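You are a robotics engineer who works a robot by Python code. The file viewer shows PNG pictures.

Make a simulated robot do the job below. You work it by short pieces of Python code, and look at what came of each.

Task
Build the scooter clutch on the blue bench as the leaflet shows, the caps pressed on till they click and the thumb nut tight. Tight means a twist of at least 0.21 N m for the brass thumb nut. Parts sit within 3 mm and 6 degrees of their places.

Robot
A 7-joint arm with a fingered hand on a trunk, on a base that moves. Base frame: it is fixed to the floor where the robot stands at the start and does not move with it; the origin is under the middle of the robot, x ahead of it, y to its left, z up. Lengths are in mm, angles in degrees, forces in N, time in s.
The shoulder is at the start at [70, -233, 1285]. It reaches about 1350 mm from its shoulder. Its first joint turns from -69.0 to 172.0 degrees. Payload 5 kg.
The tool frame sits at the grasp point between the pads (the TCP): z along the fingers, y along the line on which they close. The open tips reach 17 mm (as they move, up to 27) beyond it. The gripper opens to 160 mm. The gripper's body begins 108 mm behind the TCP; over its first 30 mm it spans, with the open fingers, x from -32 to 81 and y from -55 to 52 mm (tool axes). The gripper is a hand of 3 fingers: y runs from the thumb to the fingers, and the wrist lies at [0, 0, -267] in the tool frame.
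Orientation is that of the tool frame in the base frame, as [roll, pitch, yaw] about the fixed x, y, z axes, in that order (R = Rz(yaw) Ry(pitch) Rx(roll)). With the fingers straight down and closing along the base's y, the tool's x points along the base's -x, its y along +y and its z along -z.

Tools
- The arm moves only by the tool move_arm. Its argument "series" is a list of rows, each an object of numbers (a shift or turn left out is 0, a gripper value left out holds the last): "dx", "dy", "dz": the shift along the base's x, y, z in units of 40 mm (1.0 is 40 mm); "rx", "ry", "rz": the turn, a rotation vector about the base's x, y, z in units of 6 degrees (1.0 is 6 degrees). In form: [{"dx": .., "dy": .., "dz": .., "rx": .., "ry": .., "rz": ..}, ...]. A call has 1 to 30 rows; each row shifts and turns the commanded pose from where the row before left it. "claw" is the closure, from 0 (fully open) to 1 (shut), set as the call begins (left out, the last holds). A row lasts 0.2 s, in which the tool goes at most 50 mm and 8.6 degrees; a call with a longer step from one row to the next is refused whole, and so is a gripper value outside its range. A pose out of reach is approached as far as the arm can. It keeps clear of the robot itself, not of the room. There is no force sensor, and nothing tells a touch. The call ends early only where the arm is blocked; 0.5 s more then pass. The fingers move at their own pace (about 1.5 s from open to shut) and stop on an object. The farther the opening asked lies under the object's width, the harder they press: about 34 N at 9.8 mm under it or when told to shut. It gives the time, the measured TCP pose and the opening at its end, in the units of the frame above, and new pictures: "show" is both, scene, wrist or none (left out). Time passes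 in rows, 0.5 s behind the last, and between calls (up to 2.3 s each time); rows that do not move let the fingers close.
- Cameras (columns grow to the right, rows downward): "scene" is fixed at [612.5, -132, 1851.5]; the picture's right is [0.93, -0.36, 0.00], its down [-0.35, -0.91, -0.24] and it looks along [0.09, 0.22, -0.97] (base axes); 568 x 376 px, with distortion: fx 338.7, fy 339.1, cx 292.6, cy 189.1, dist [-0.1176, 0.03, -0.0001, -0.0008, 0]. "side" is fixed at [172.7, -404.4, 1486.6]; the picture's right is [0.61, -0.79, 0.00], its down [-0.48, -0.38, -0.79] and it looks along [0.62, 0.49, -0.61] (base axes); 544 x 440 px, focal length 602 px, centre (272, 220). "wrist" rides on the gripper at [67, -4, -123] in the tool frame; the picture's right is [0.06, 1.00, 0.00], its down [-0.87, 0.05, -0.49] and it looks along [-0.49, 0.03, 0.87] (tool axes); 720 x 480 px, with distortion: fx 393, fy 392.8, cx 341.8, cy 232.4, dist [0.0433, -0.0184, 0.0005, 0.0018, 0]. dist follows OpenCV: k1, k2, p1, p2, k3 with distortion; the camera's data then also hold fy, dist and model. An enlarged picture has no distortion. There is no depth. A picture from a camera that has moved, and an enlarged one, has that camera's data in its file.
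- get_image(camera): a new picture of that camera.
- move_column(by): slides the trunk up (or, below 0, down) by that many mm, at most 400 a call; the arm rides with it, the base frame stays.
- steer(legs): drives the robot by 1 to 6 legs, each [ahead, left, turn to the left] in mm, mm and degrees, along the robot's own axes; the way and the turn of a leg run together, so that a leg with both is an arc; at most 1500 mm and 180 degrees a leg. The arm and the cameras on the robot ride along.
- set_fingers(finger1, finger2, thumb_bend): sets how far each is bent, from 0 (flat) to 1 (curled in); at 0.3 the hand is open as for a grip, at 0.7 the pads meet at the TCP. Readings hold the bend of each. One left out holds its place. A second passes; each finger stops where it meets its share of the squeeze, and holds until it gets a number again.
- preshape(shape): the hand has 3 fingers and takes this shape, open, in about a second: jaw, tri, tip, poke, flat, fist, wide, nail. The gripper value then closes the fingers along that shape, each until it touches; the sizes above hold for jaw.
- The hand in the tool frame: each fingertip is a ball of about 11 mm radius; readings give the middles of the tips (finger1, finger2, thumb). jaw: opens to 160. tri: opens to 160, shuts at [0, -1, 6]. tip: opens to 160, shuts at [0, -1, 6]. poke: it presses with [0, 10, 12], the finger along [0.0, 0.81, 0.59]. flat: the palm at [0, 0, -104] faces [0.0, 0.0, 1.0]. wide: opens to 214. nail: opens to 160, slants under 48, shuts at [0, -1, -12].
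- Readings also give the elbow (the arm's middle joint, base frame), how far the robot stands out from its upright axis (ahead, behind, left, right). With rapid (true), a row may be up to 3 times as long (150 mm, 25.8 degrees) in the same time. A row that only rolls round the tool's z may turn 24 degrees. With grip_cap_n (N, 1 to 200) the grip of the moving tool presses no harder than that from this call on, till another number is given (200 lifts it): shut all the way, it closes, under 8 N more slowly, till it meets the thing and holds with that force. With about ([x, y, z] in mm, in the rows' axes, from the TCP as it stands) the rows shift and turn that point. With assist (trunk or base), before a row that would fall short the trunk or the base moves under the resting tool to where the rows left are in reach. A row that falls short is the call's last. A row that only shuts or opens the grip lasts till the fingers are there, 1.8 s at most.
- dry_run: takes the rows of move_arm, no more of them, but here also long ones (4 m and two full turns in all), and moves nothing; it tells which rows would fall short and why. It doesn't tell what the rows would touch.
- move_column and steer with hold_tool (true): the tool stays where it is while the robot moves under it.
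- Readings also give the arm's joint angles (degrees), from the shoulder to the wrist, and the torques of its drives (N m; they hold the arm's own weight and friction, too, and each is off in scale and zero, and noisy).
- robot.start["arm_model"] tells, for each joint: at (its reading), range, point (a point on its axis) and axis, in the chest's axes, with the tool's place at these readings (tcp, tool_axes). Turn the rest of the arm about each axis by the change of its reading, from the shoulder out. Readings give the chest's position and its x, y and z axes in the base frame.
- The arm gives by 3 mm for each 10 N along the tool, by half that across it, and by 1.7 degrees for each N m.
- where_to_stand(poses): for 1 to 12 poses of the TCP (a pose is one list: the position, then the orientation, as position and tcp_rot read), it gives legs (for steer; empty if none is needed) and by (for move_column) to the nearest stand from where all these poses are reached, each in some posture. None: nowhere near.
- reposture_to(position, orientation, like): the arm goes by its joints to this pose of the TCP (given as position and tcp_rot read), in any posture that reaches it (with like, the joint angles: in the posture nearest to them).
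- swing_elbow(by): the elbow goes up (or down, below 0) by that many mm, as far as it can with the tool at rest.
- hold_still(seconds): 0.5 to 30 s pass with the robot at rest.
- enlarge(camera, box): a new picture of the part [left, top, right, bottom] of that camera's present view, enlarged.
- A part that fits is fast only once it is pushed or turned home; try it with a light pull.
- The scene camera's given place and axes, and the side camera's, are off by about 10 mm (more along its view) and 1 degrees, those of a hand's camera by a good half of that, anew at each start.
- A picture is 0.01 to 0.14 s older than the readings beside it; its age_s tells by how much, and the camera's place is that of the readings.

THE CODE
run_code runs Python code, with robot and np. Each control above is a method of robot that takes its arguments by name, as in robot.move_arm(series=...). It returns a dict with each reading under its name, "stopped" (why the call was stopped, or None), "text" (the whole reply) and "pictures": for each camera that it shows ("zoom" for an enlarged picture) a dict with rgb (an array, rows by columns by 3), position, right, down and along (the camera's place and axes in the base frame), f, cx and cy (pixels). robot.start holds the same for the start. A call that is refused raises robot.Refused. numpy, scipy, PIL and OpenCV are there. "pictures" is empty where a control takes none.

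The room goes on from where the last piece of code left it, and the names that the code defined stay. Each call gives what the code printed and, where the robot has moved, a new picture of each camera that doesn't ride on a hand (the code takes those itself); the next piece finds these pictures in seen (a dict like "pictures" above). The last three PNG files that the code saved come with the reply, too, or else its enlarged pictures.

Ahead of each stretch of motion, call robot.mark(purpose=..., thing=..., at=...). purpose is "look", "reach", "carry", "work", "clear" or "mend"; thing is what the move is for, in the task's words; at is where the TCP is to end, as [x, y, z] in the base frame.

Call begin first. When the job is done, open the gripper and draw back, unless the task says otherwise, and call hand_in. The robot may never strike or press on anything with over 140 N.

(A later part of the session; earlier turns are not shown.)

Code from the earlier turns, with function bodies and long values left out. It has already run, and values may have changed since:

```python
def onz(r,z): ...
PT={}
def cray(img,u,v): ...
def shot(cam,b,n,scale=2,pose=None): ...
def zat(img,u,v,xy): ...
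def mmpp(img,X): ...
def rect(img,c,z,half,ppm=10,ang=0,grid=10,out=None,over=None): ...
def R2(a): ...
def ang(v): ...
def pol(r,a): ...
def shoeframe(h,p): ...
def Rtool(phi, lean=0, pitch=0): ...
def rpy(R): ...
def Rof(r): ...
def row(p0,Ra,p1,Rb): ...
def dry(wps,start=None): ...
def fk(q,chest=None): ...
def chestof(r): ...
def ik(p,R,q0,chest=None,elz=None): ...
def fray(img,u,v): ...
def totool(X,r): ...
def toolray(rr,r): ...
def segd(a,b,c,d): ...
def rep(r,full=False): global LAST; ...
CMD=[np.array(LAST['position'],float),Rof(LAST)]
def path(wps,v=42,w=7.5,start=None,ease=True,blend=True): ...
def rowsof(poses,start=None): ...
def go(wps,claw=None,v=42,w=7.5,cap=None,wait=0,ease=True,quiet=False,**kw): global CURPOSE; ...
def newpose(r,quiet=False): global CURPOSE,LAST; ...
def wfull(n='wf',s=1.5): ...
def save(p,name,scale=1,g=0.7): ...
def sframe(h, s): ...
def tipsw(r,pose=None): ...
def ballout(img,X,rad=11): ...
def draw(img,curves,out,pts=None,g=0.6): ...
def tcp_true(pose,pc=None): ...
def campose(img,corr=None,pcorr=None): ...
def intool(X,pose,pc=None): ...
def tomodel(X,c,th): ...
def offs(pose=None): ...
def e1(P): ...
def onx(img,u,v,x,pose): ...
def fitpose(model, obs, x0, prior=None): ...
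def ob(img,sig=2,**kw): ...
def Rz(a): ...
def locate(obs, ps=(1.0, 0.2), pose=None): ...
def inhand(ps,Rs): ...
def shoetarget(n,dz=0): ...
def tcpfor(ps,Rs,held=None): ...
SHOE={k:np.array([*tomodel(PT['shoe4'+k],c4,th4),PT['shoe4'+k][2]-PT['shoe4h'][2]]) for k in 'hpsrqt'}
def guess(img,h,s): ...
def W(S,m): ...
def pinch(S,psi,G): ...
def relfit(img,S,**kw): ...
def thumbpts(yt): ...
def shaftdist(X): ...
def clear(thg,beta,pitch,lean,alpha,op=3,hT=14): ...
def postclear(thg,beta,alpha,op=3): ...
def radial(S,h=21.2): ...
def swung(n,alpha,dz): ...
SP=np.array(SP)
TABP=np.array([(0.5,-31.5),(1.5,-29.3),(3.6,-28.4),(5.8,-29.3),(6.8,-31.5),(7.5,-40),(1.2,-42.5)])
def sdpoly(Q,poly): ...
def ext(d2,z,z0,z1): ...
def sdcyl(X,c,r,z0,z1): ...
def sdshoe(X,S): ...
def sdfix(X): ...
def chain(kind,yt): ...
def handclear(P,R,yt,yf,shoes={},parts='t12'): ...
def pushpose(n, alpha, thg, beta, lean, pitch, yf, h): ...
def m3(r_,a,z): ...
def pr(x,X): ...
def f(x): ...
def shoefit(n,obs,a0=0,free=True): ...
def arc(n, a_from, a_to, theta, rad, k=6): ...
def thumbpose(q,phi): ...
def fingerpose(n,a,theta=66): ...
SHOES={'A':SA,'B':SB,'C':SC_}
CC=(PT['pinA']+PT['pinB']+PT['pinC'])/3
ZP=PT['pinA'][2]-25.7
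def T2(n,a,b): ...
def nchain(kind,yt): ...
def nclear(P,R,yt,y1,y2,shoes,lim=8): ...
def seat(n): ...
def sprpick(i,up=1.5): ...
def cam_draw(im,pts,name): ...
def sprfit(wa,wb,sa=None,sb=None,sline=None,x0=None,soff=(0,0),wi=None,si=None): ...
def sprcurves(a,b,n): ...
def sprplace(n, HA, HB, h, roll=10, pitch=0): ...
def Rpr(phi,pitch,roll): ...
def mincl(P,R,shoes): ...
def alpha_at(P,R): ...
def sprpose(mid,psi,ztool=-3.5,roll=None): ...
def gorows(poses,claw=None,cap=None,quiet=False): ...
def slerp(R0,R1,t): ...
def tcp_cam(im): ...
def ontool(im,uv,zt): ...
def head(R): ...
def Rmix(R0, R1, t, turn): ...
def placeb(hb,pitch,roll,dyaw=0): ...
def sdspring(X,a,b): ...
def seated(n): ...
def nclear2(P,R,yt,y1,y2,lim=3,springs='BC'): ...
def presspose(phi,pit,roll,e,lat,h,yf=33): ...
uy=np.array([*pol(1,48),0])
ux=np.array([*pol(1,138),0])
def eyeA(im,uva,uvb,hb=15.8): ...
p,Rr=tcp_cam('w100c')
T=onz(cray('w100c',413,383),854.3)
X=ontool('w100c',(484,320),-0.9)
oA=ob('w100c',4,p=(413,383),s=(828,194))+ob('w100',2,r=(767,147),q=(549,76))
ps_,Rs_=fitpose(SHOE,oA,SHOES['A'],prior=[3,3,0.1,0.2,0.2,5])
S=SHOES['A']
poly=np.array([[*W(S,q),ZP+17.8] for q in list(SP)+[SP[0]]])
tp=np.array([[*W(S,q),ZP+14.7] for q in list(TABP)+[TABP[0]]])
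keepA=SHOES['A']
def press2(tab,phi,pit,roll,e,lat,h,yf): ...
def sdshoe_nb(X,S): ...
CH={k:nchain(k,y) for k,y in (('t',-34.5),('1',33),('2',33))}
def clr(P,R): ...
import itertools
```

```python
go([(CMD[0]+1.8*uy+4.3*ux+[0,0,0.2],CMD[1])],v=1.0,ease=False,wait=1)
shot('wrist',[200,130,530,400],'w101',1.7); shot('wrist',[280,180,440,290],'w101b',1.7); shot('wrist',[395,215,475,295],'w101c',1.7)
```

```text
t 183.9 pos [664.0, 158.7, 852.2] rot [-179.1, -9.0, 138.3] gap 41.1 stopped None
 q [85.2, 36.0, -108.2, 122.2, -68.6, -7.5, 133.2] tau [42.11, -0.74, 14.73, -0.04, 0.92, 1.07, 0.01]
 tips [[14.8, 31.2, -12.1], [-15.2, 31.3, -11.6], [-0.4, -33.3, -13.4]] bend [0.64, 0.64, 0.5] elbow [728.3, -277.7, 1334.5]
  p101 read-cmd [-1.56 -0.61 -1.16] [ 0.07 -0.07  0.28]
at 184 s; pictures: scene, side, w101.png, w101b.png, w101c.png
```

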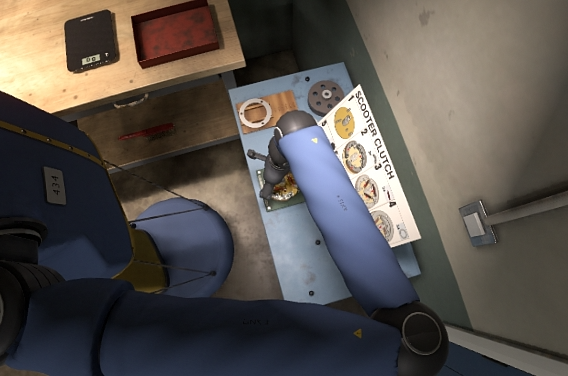

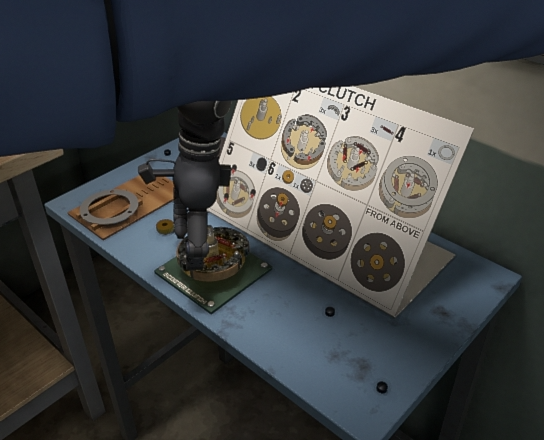

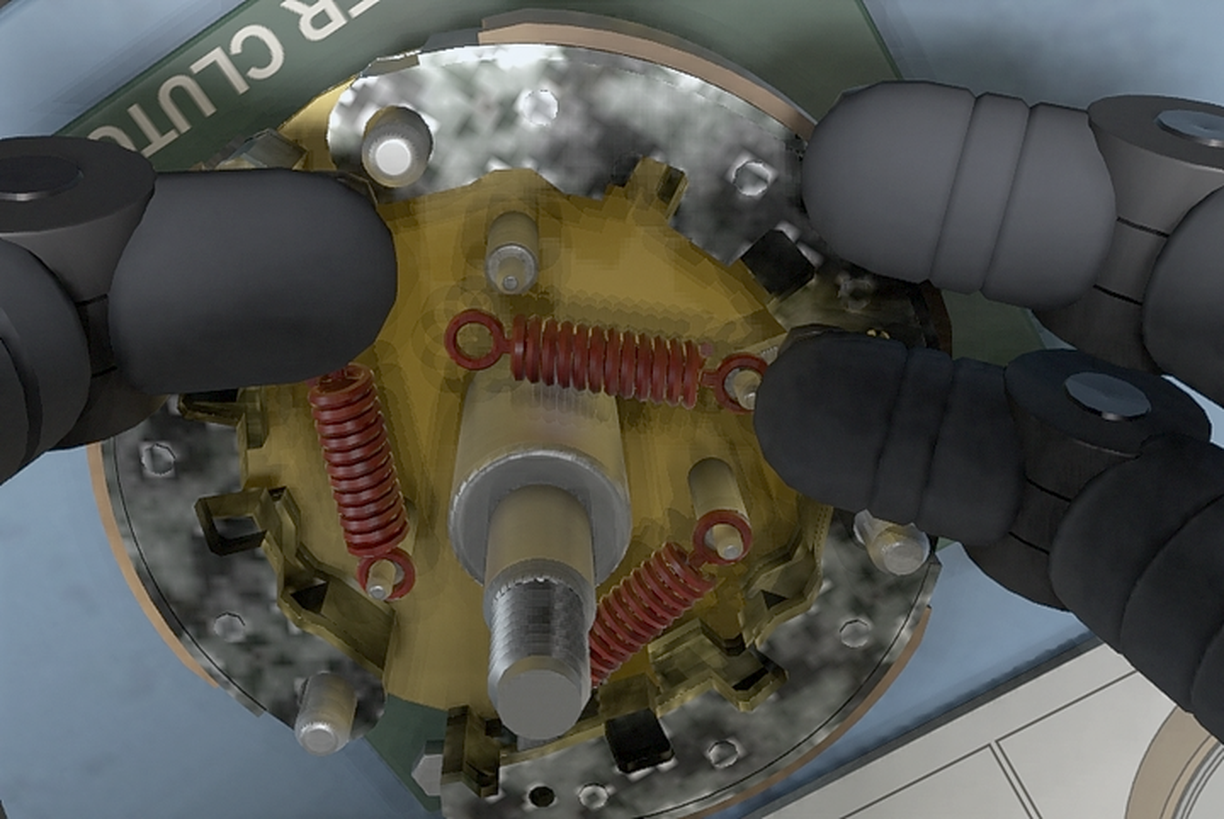

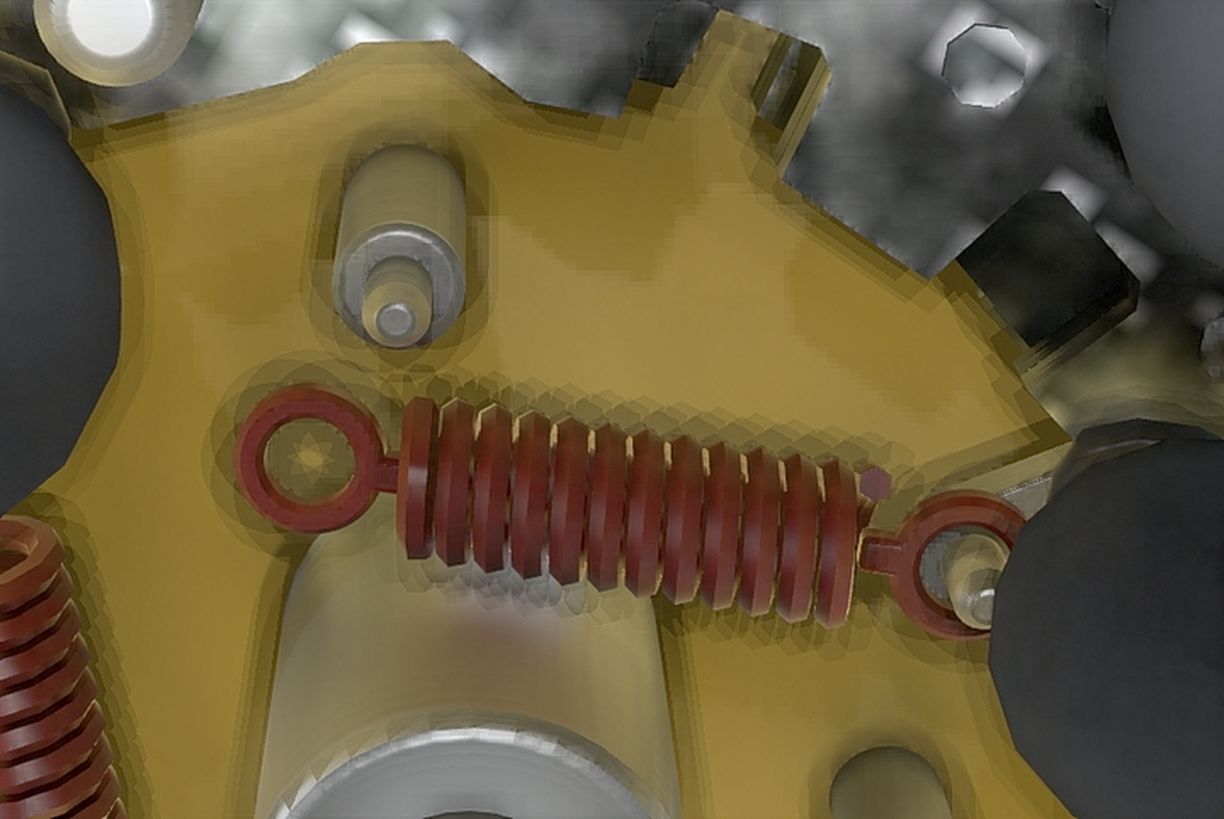

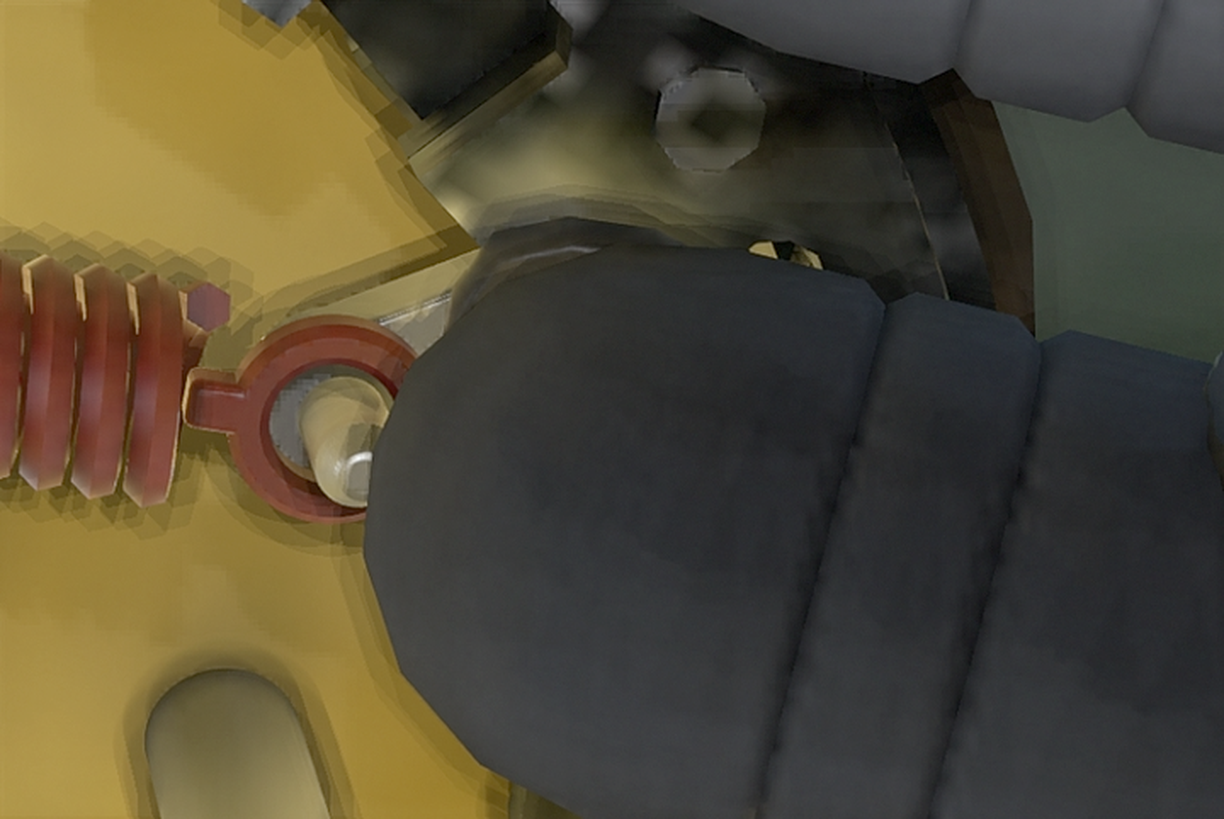

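```python
go([(CMD[0]-1.2*uy-3.0*ux+[0,0,0.0],CMD[1])],v=1.2,ease=False,wait=1,quiet=True)
shot('wrist',[280,180,440,290],'w102b',1.7)
```

```text
p102 read-cmd [-1.09 -0.61 -1.26] [ 0.07 -0.07  0.38]
at 185 s; pictures: scene, side, w102b.png
```

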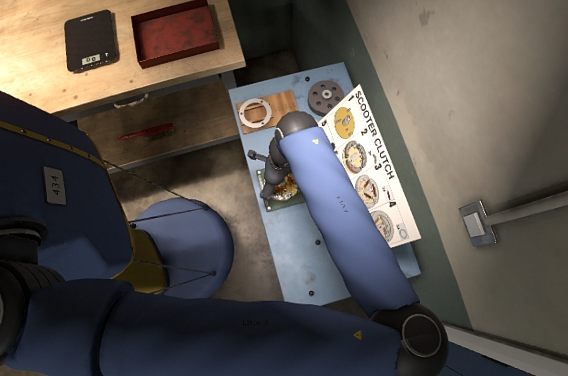

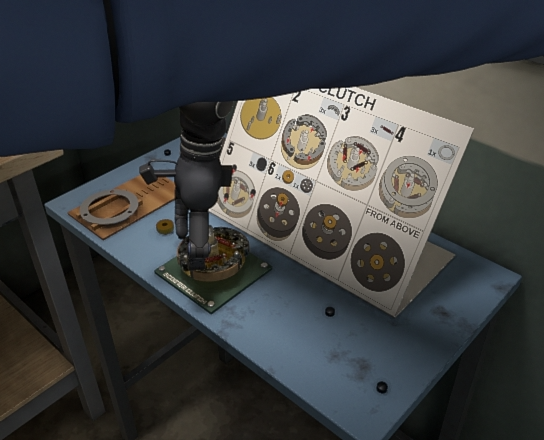

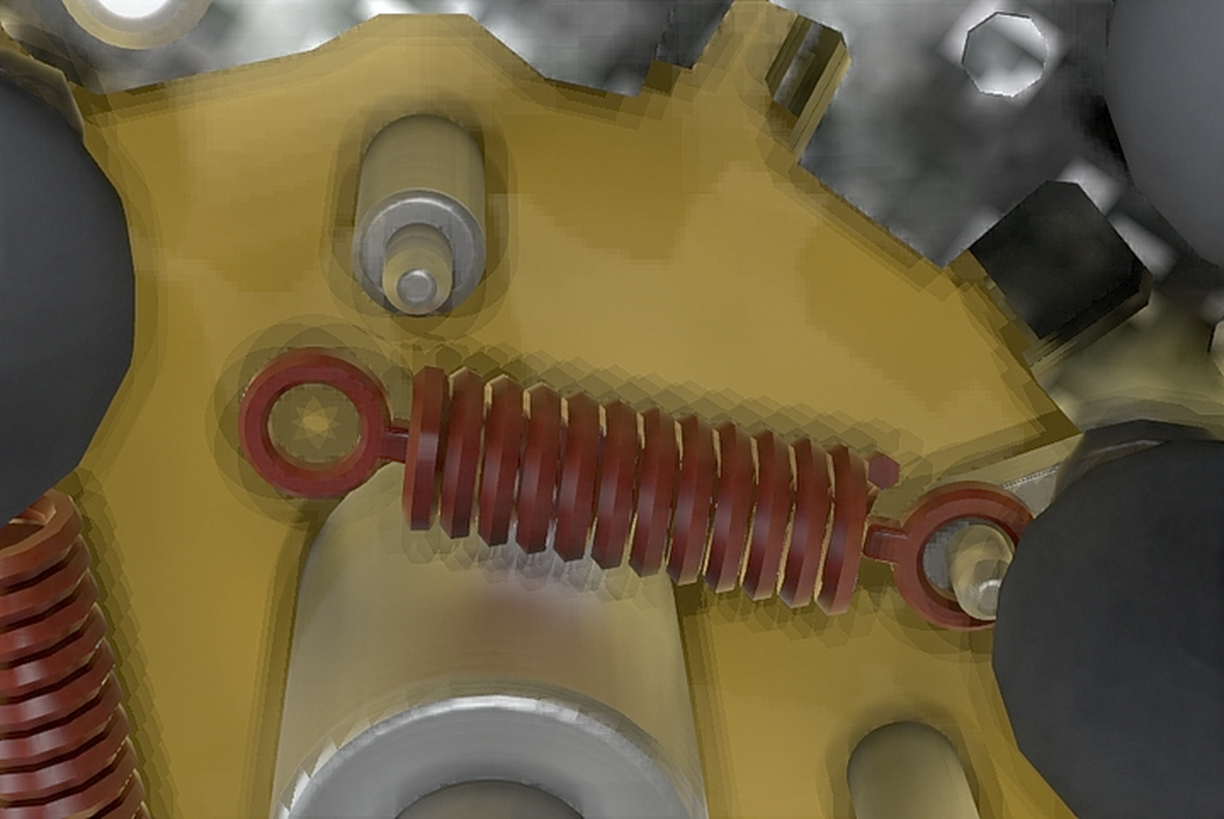

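```python
go([(CMD[0]-0.2*uy+[0,0,-0.7],CMD[1])],v=0.35,ease=False,wait=1)
shot('wrist',[200,130,530,400],'w103',1.7); shot('wrist',[280,180,440,290],'w103b',1.7); shot('wrist',[395,215,475,295],'w103c',1.7)
```

```text
t 185.9 pos [666.1, 155.3, 852.6] rot [-179.1, -9.0, 138.3] gap 40.8 stopped None
 q [85.2, 36.3, -108.2, 122.1, -68.6, -7.4, 132.8] tau [43.91, 1.07, 15.12, -1.6, 0.33, 0.53, 0.04]
 tips [[14.8, 31.2, -12.1], [-15.2, 31.3, -11.6], [-0.4, -33.3, -13.4]] bend [0.64, 0.64, 0.5] elbow [726.4, -277.9, 1334.1]
  p103 read-cmd [-0.75 -0.96 -0.06] [ 0.07 -0.07  0.28]
at 186 s; pictures: scene, side, w103.png, w103b.png, w103c.png
```

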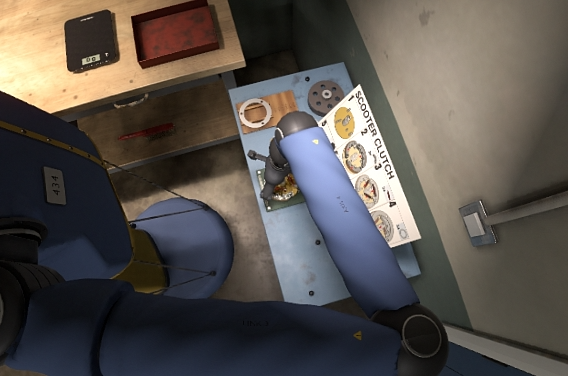

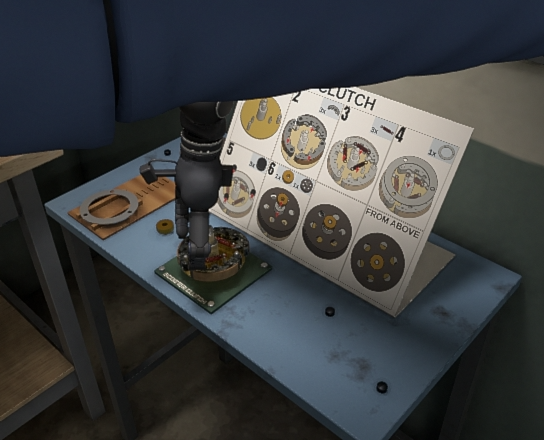

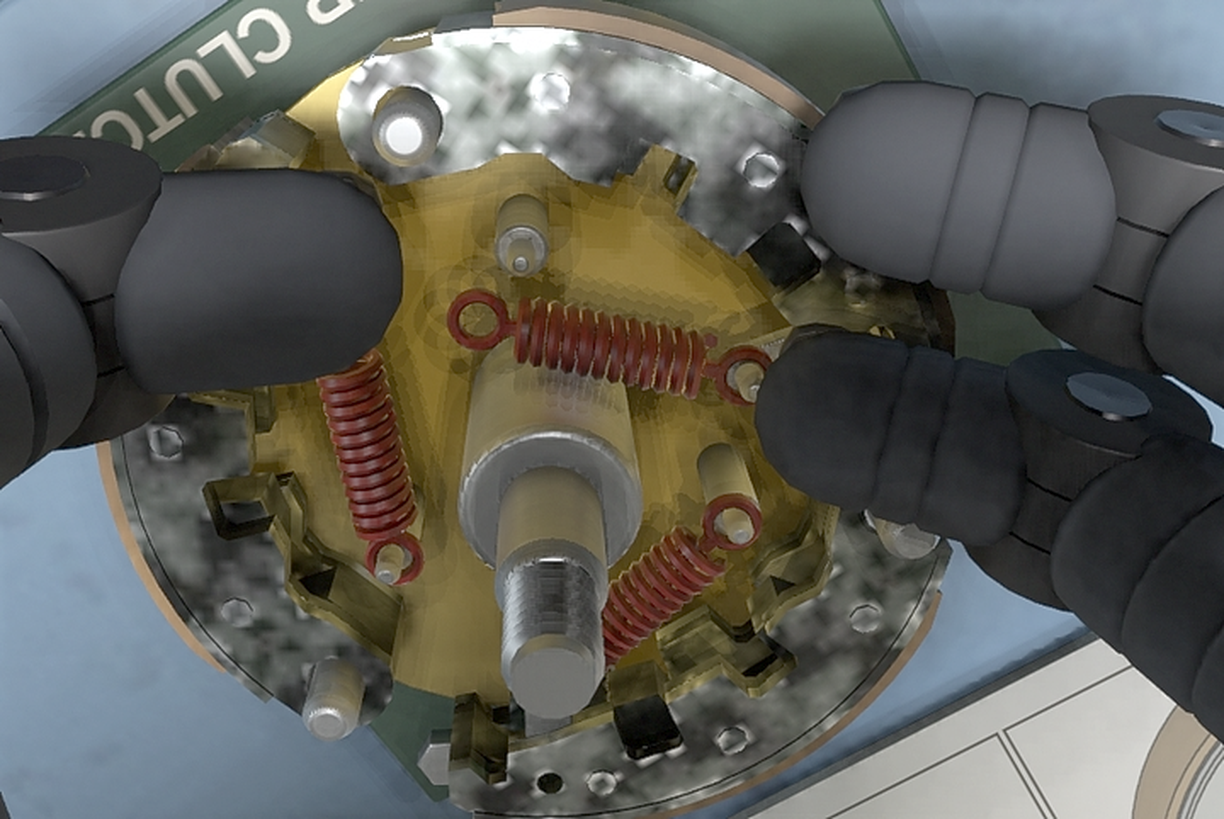

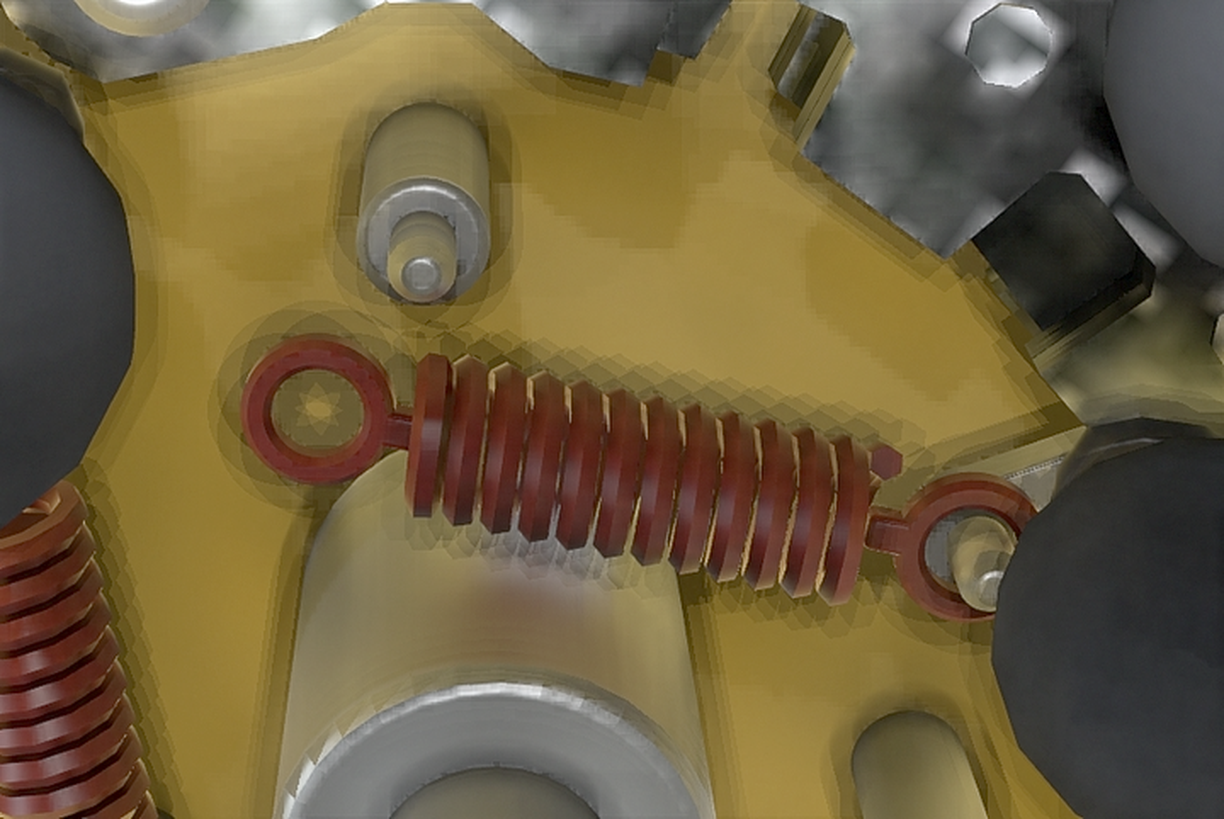

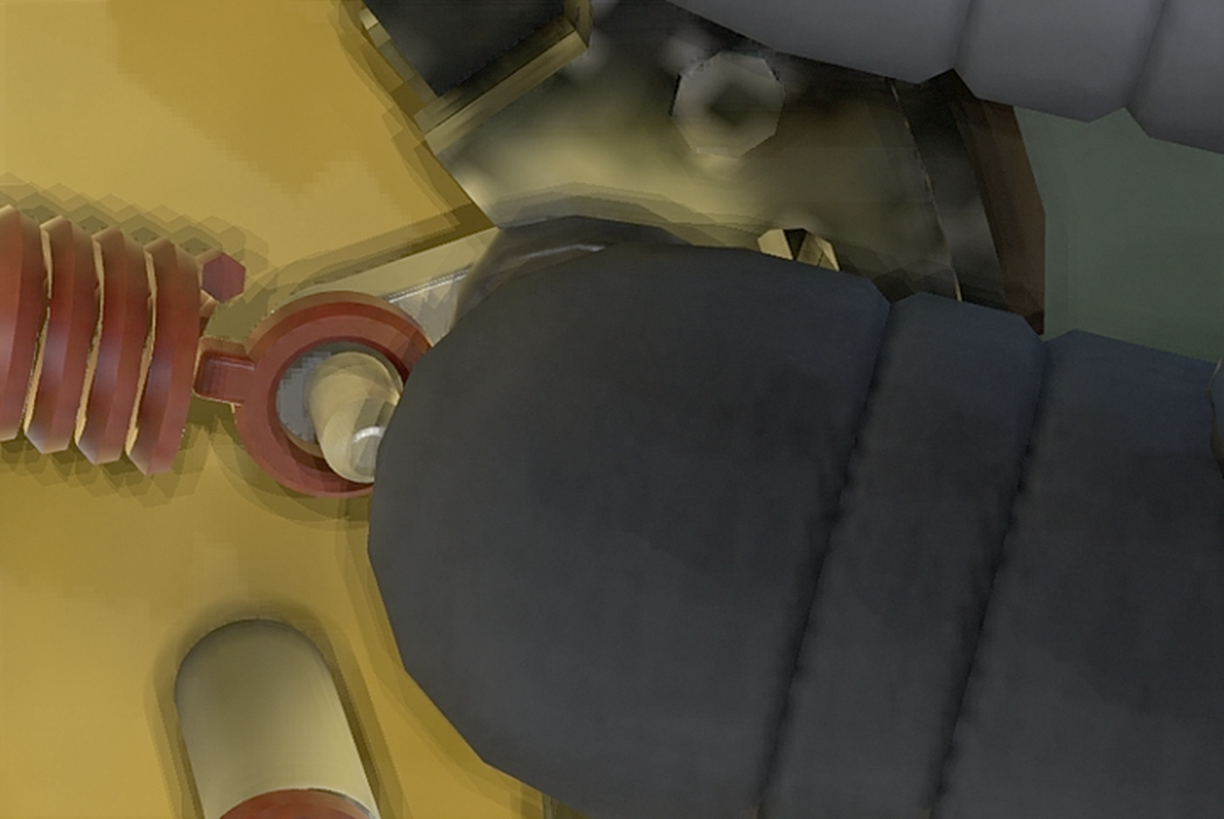

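```python
locate(ob('w103',2,pinA=(402,135),postB=(386,576),postC=(740,535),shaft=(554,682),pinB=(326,723))+ob('w103b',3,postA=(421,274)))
p,Rr=tcp_cam('w103c'); print(p-CMD[0])
T=onz(cray('w103c',370,446),854.3); print('tab',T,Rr.T@(T-p))
X=ontool('w103c',(455,320),-0.9); print(X,(p+Rr@X)[2]-ZP)
eyeA('w103b',(319,410),(971,547))
oA=ob('w103c',4,p=(370,446),t=(728,102))+ob('w103',2,r=(760,171),q=(550,91))
ps_,Rs_=fitpose(SHOE,oA,SHOES['A'],prior=[3,3,0.1,0.2,0.2,5]); SHOES['A']=(ps_,Rs_); PT['tabA']=T; print('A alpha',(ang(Rs_[:,0])-ang(PT['pinA']-CC)+180)%360-180)
print(nclear2(p,Rr,-33.0,31.2,31.5,4))
for ha in (12,15.6):
    b=onz(cray('w103b',971,547),ZP+15.8); a=onz(cray('w103b',319,410),ZP+ha)
    u_=(b-a)/np.linalg.norm(b-a); n_=np.array([0,0,1.]); n_-=u_*(n_@u_); v_=np.cross(n_,u_); t=np.linspace(-1.2,1.9,30)[:,None]
    cs=[(a+b)/2+u_*s+4.3*(n_*np.cos(t)+v_*np.sin(t)) for s in np.arange(-10,10.1,2)]
    draw('w103b',cs+sprcurves(a,b,n_)[:2],'o%d.png'%int(ha))
```

```text
locate [-0.52  0.5  -0.66  0.03 -0.06  0.06] res [ 0.07  0.69  0.13 -0.25  0.11 -0.17 -0.61 -0.22  0.22  0.71  0.17 -0.54]
true-cmd (array([-1.27, -0.46, -0.72]), array([ 0.1 , -0.13,  0.35]))
[-0.51 -1.29 -0.27]
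tab [694.61 159.93 854.3 ] [-17.32  22.42  -4.99]
[-14.15  25.78  -0.9 ] 16.6825735602755
10 len 35.08 along 0.5 outer -12.3 px 158
13 len 34.75 along 0.1 outer -11.3 px 162
16 len 34.72 along -0.3 outer -10.2 px 165
19 len 34.98 along -0.7 outer -9.1 px 169
22 len 35.53 along -1.2 outer -8.1 px 172
b px 155 b-tab [-0.34 -0.22]
fit rms 0.54 max 1.23 dx [-0.5  -1.73 -0.02 -0.05  0.03 -2.22] sd [0.23 0.09 0.1  0.2  0.2  0.29]
A alpha -5.558905809684006
{'t': {'shoeA': 2.2, 'shoeB': 2.9}, '1': {'shoeA': 2.0}, '2': {'pin': 2.5, 'shoeA': -0.8}}
at 186 s; pictures: o12.png, o15.png
```

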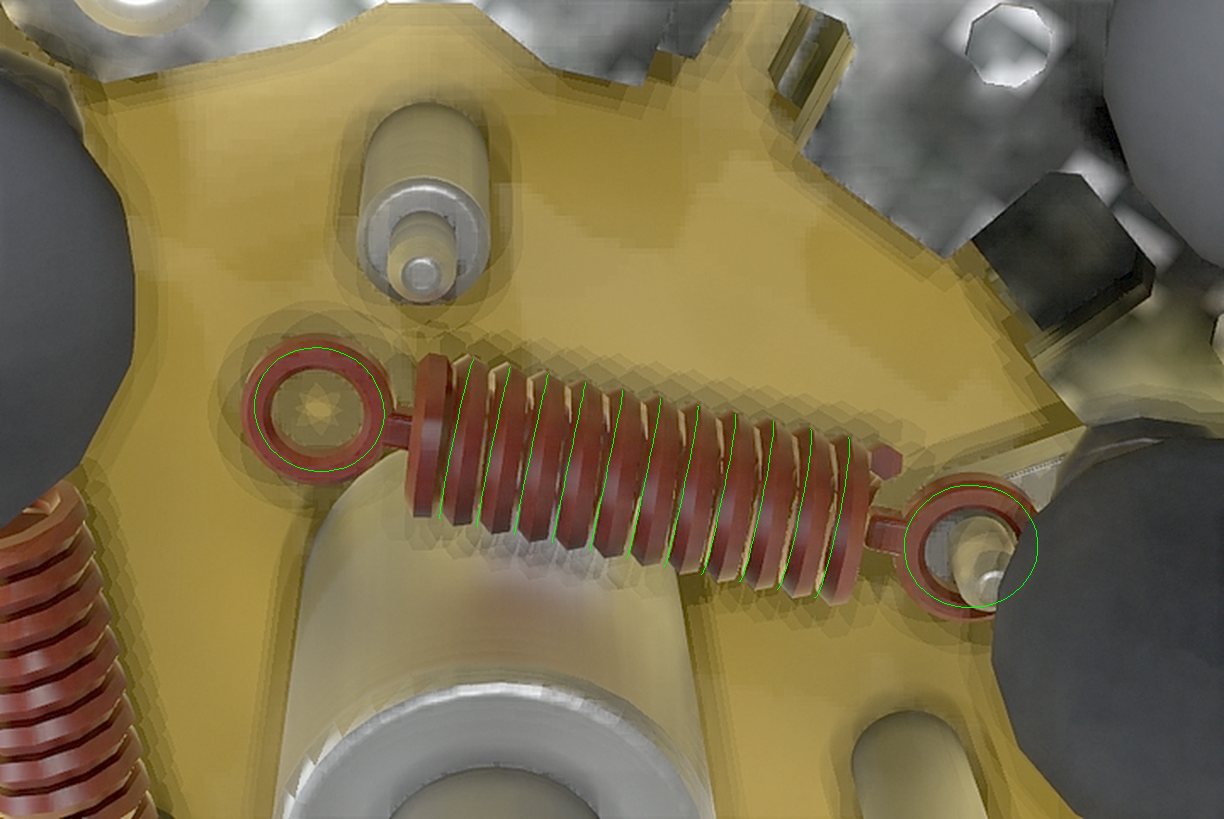

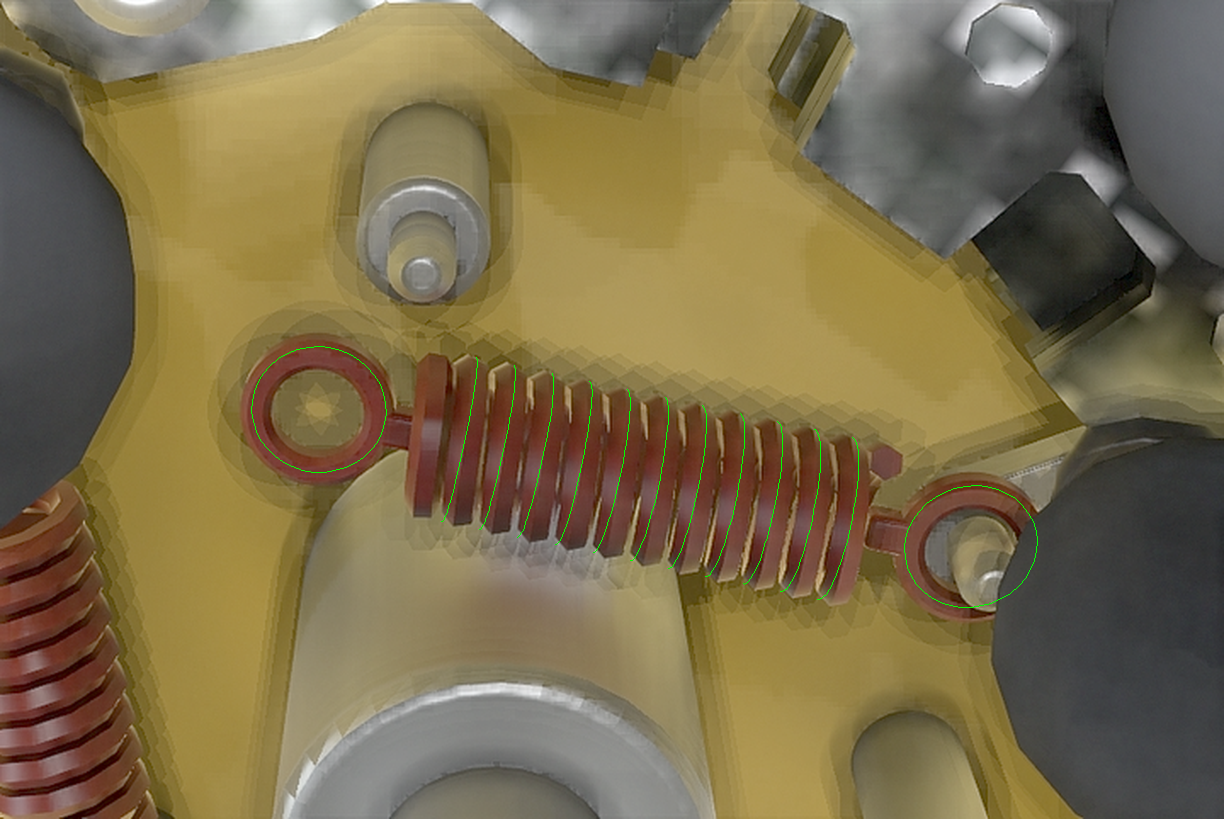

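```python
go([(CMD[0]-2.5*ux-0.4*uy+[0,0,-1.0],CMD[1])],v=0.5,ease=False,wait=1)
shot('wrist',[200,130,530,400],'w104',1.7); shot('wrist',[280,180,440,290],'w104b',1.7); shot('wrist',[395,215,475,295],'w104c',1.7)
```

```text
t 187.6 pos [669.5, 154.5, 851.2] rot [-179.2, -9.0, 138.3] gap 41.3 stopped None
 q [85.6, 36.5, -108.8, 122.1, -68.0, -7.4, 132.5] tau [41.58, 0.66, 14.36, -1.73, 0.2, 0.5, -0.01]
 tips [[14.8, 31.2, -12.1], [-15.2, 31.3, -11.6], [-0.4, -33.3, -13.4]] bend [0.64, 0.64, 0.5] elbow [724.2, -281.3, 1337.7]
  p104 read-cmd [ 1.06  0.21 -0.46] [ 0.15 -0.13  0.27]
at 188 s; pictures: scene, side, w104.png, w104b.png, w104c.png
```

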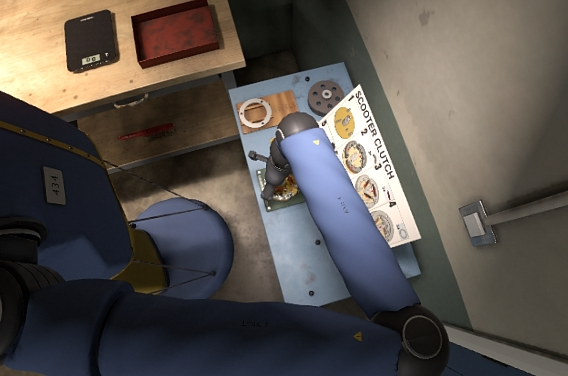

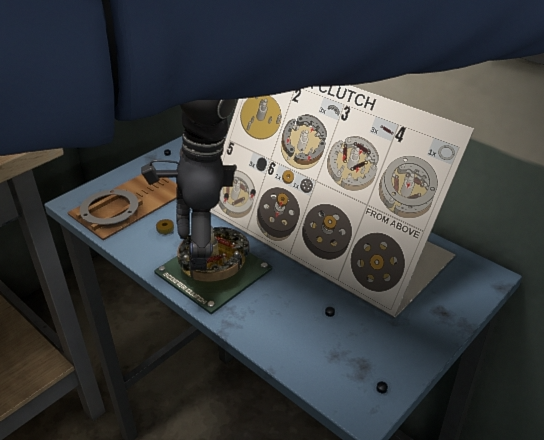

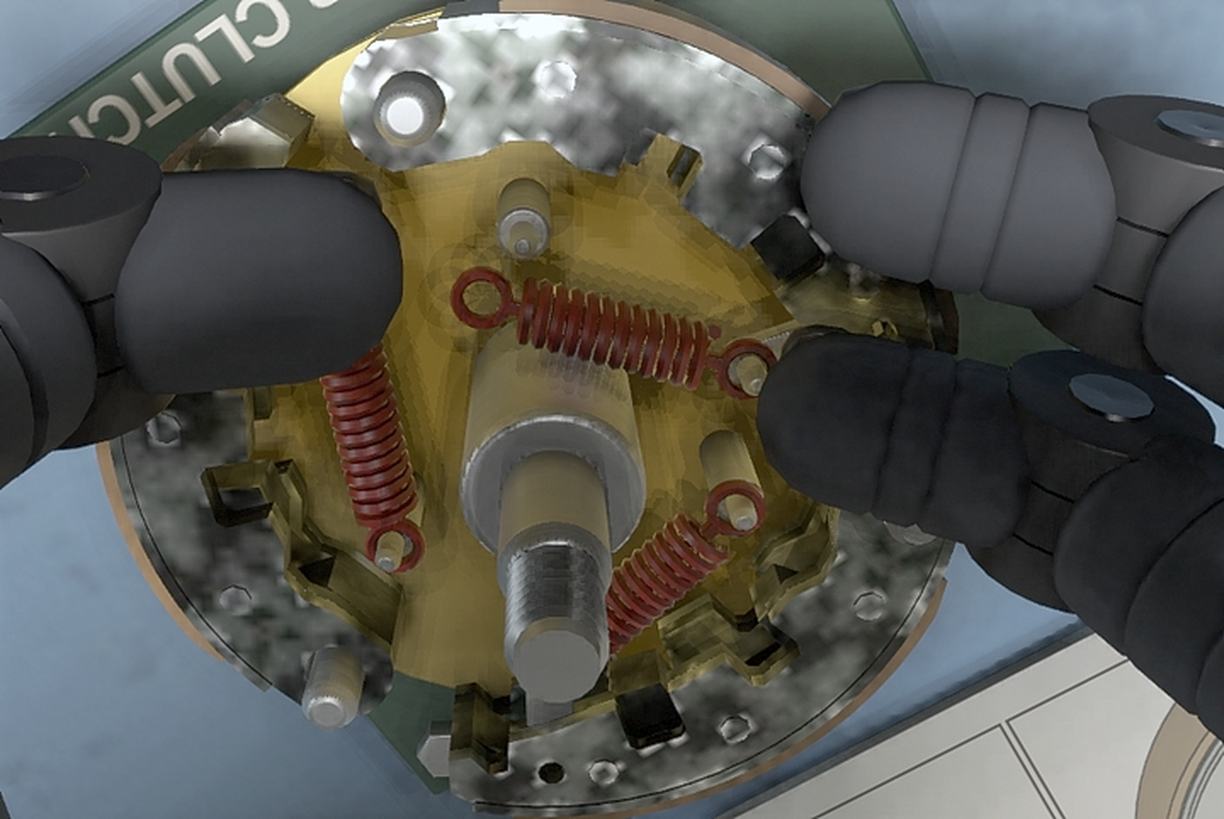

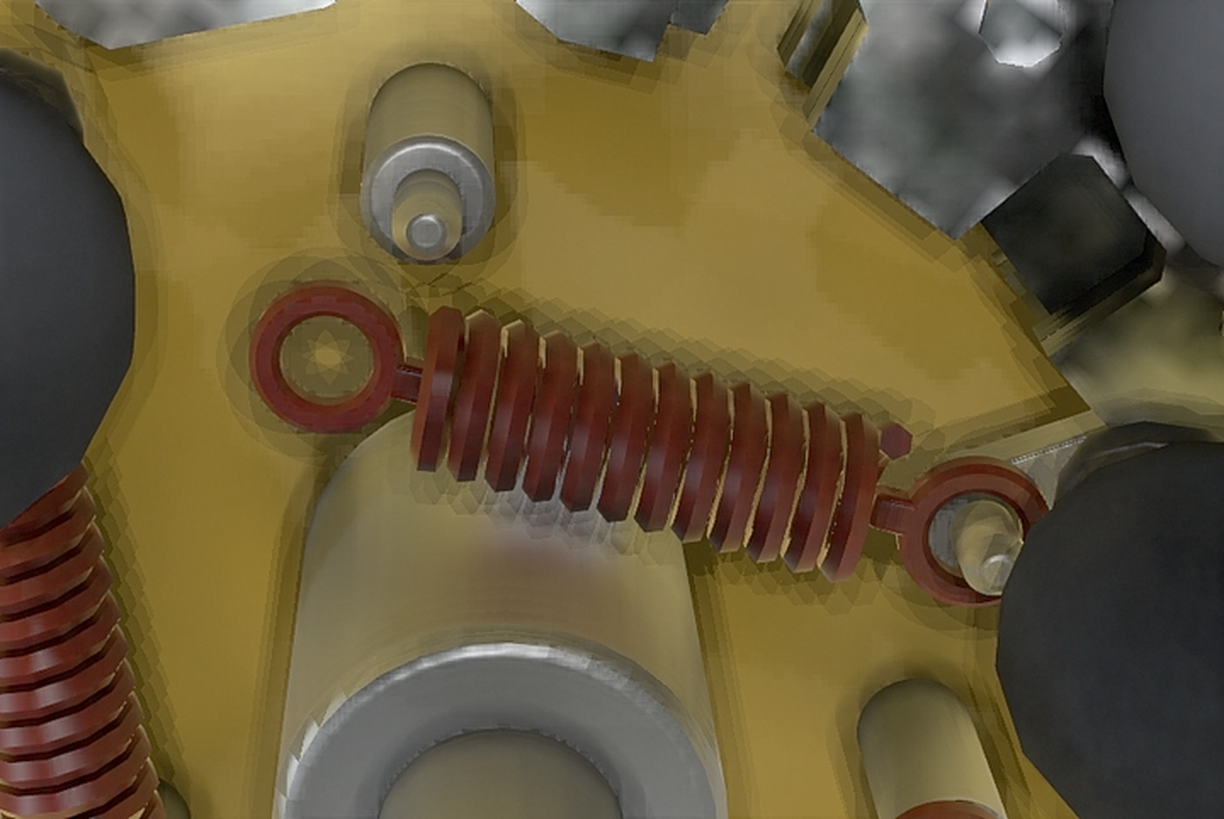

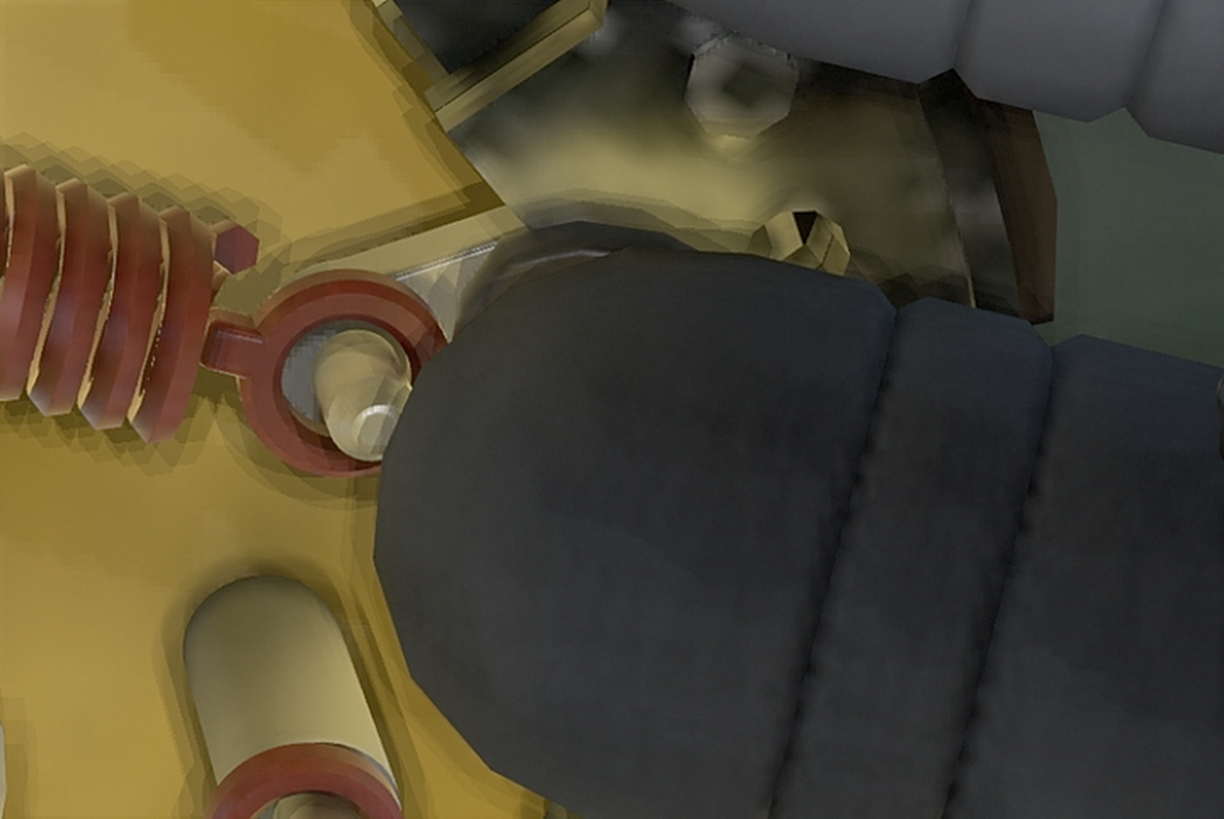

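```python
locate(ob('w104',2,pinA=(404,115),postB=(385,563),postC=(743,521),shaft=(557,668),pinB=(326,711))+ob('w104b',3,postA=(426,231)))
p,Rr=tcp_cam('w104c'); print(p-CMD[0])
T=onz(cray('w104c',378,424),854.3); print('tab',T,Rr.T@(T-p))
X=ontool('w104c',(458,325),-0.9); print(X,(p+Rr@X)[2]-ZP)
eyeA('w104b',(326,358),(977,531))
oA=ob('w104c',4,p=(378,424),t=(743,84))+ob('w104',2,r=(767,161),q=(556,78))
ps_,Rs_=fitpose(SHOE,oA,SHOES['A'],prior=[3,3,0.1,0.2,0.2,5]); SHOES['A']=(ps_,Rs_); PT['tabA']=T; print('A alpha',(ang(Rs_[:,0])-ang(PT['pinA']-CC)+180)%360-180)
print(nclear2(p,Rr,-33.0,31.2,31.5,4))
go([(CMD[0]-1.6*ux,CMD[1])],v=0.4,ease=False,wait=1)
shot('wrist',[200,130,530,400],'w105',1.7); shot('wrist',[280,180,440,290],'w105b',1.7); shot('wrist',[395,215,475,295],'w105c',1.7)
```

```text
locate [ 0.11 -0.01 -1.55 -0.02 -0.14  0.13] res [-0.37  0.73  0.69 -0.26  0.26  0.2  -0.51 -1.18 -0.04  0.83  0.15 -0.1 ]
true-cmd (array([ 1.17,  0.2 , -2.01]), array([ 0.13, -0.27,  0.4 ]))
[-0.43 -0.88  0.04]
tab [695.45 159.14 854.3 ] [-16.13  22.41  -5.43]
[-14.41  25.9   -0.9 ] 16.024673229348764
10 len 35.14 along 0.7 outer -11.5 px 160
13 len 34.88 along 0.2 outer -10.5 px 163
16 len 34.91 along -0.2 outer -9.5 px 167
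19 len 35.23 along -0.6 outer -8.5 px 170
22 len 35.83 along -1.1 outer -7.5 px 174
b px 156 b-tab [-0.33 -0.2 ]
fit rms 0.36 max 0.98 dx [ 0.32 -0.65 -0.01 -0.03  0.02 -0.93] sd [0.22 0.09 0.1  0.2  0.2  0.28]
A alpha -6.4844656900909285
{'t': {'shoeA': 2.2, 'shoeB': 1.5, 'sprB': 2.2}, '1': {'shoeA': 1.3}, '2': {'pin': 0.7, 'shoeA': -1.3, 'shoeC': 3.2}}
t 188.9 pos [668.5, 153.4, 851.5] rot [-179.3, -9.0, 138.3] gap 41.2 stopped None
 q [85.6, 36.5, -108.8, 122.0, -68.0, -7.4, 132.3] tau [42.83, 0.68, 13.83, -2.15, 0.2, 0.32, 0.14]
 tips [[14.8, 31.2, -12.1], [-15.0, 32.7, -11.8], [-0.4, -33.3, -13.4]] bend [0.64, 0.64, 0.5] elbow [725.3, -282.7, 1333.2]
  p105 read-cmd [-1.13  0.18 -0.16] [ 0.22 -0.2   0.25]
at 189 s; pictures: scene, side, w105.png, w105b.png, w105c.png
```

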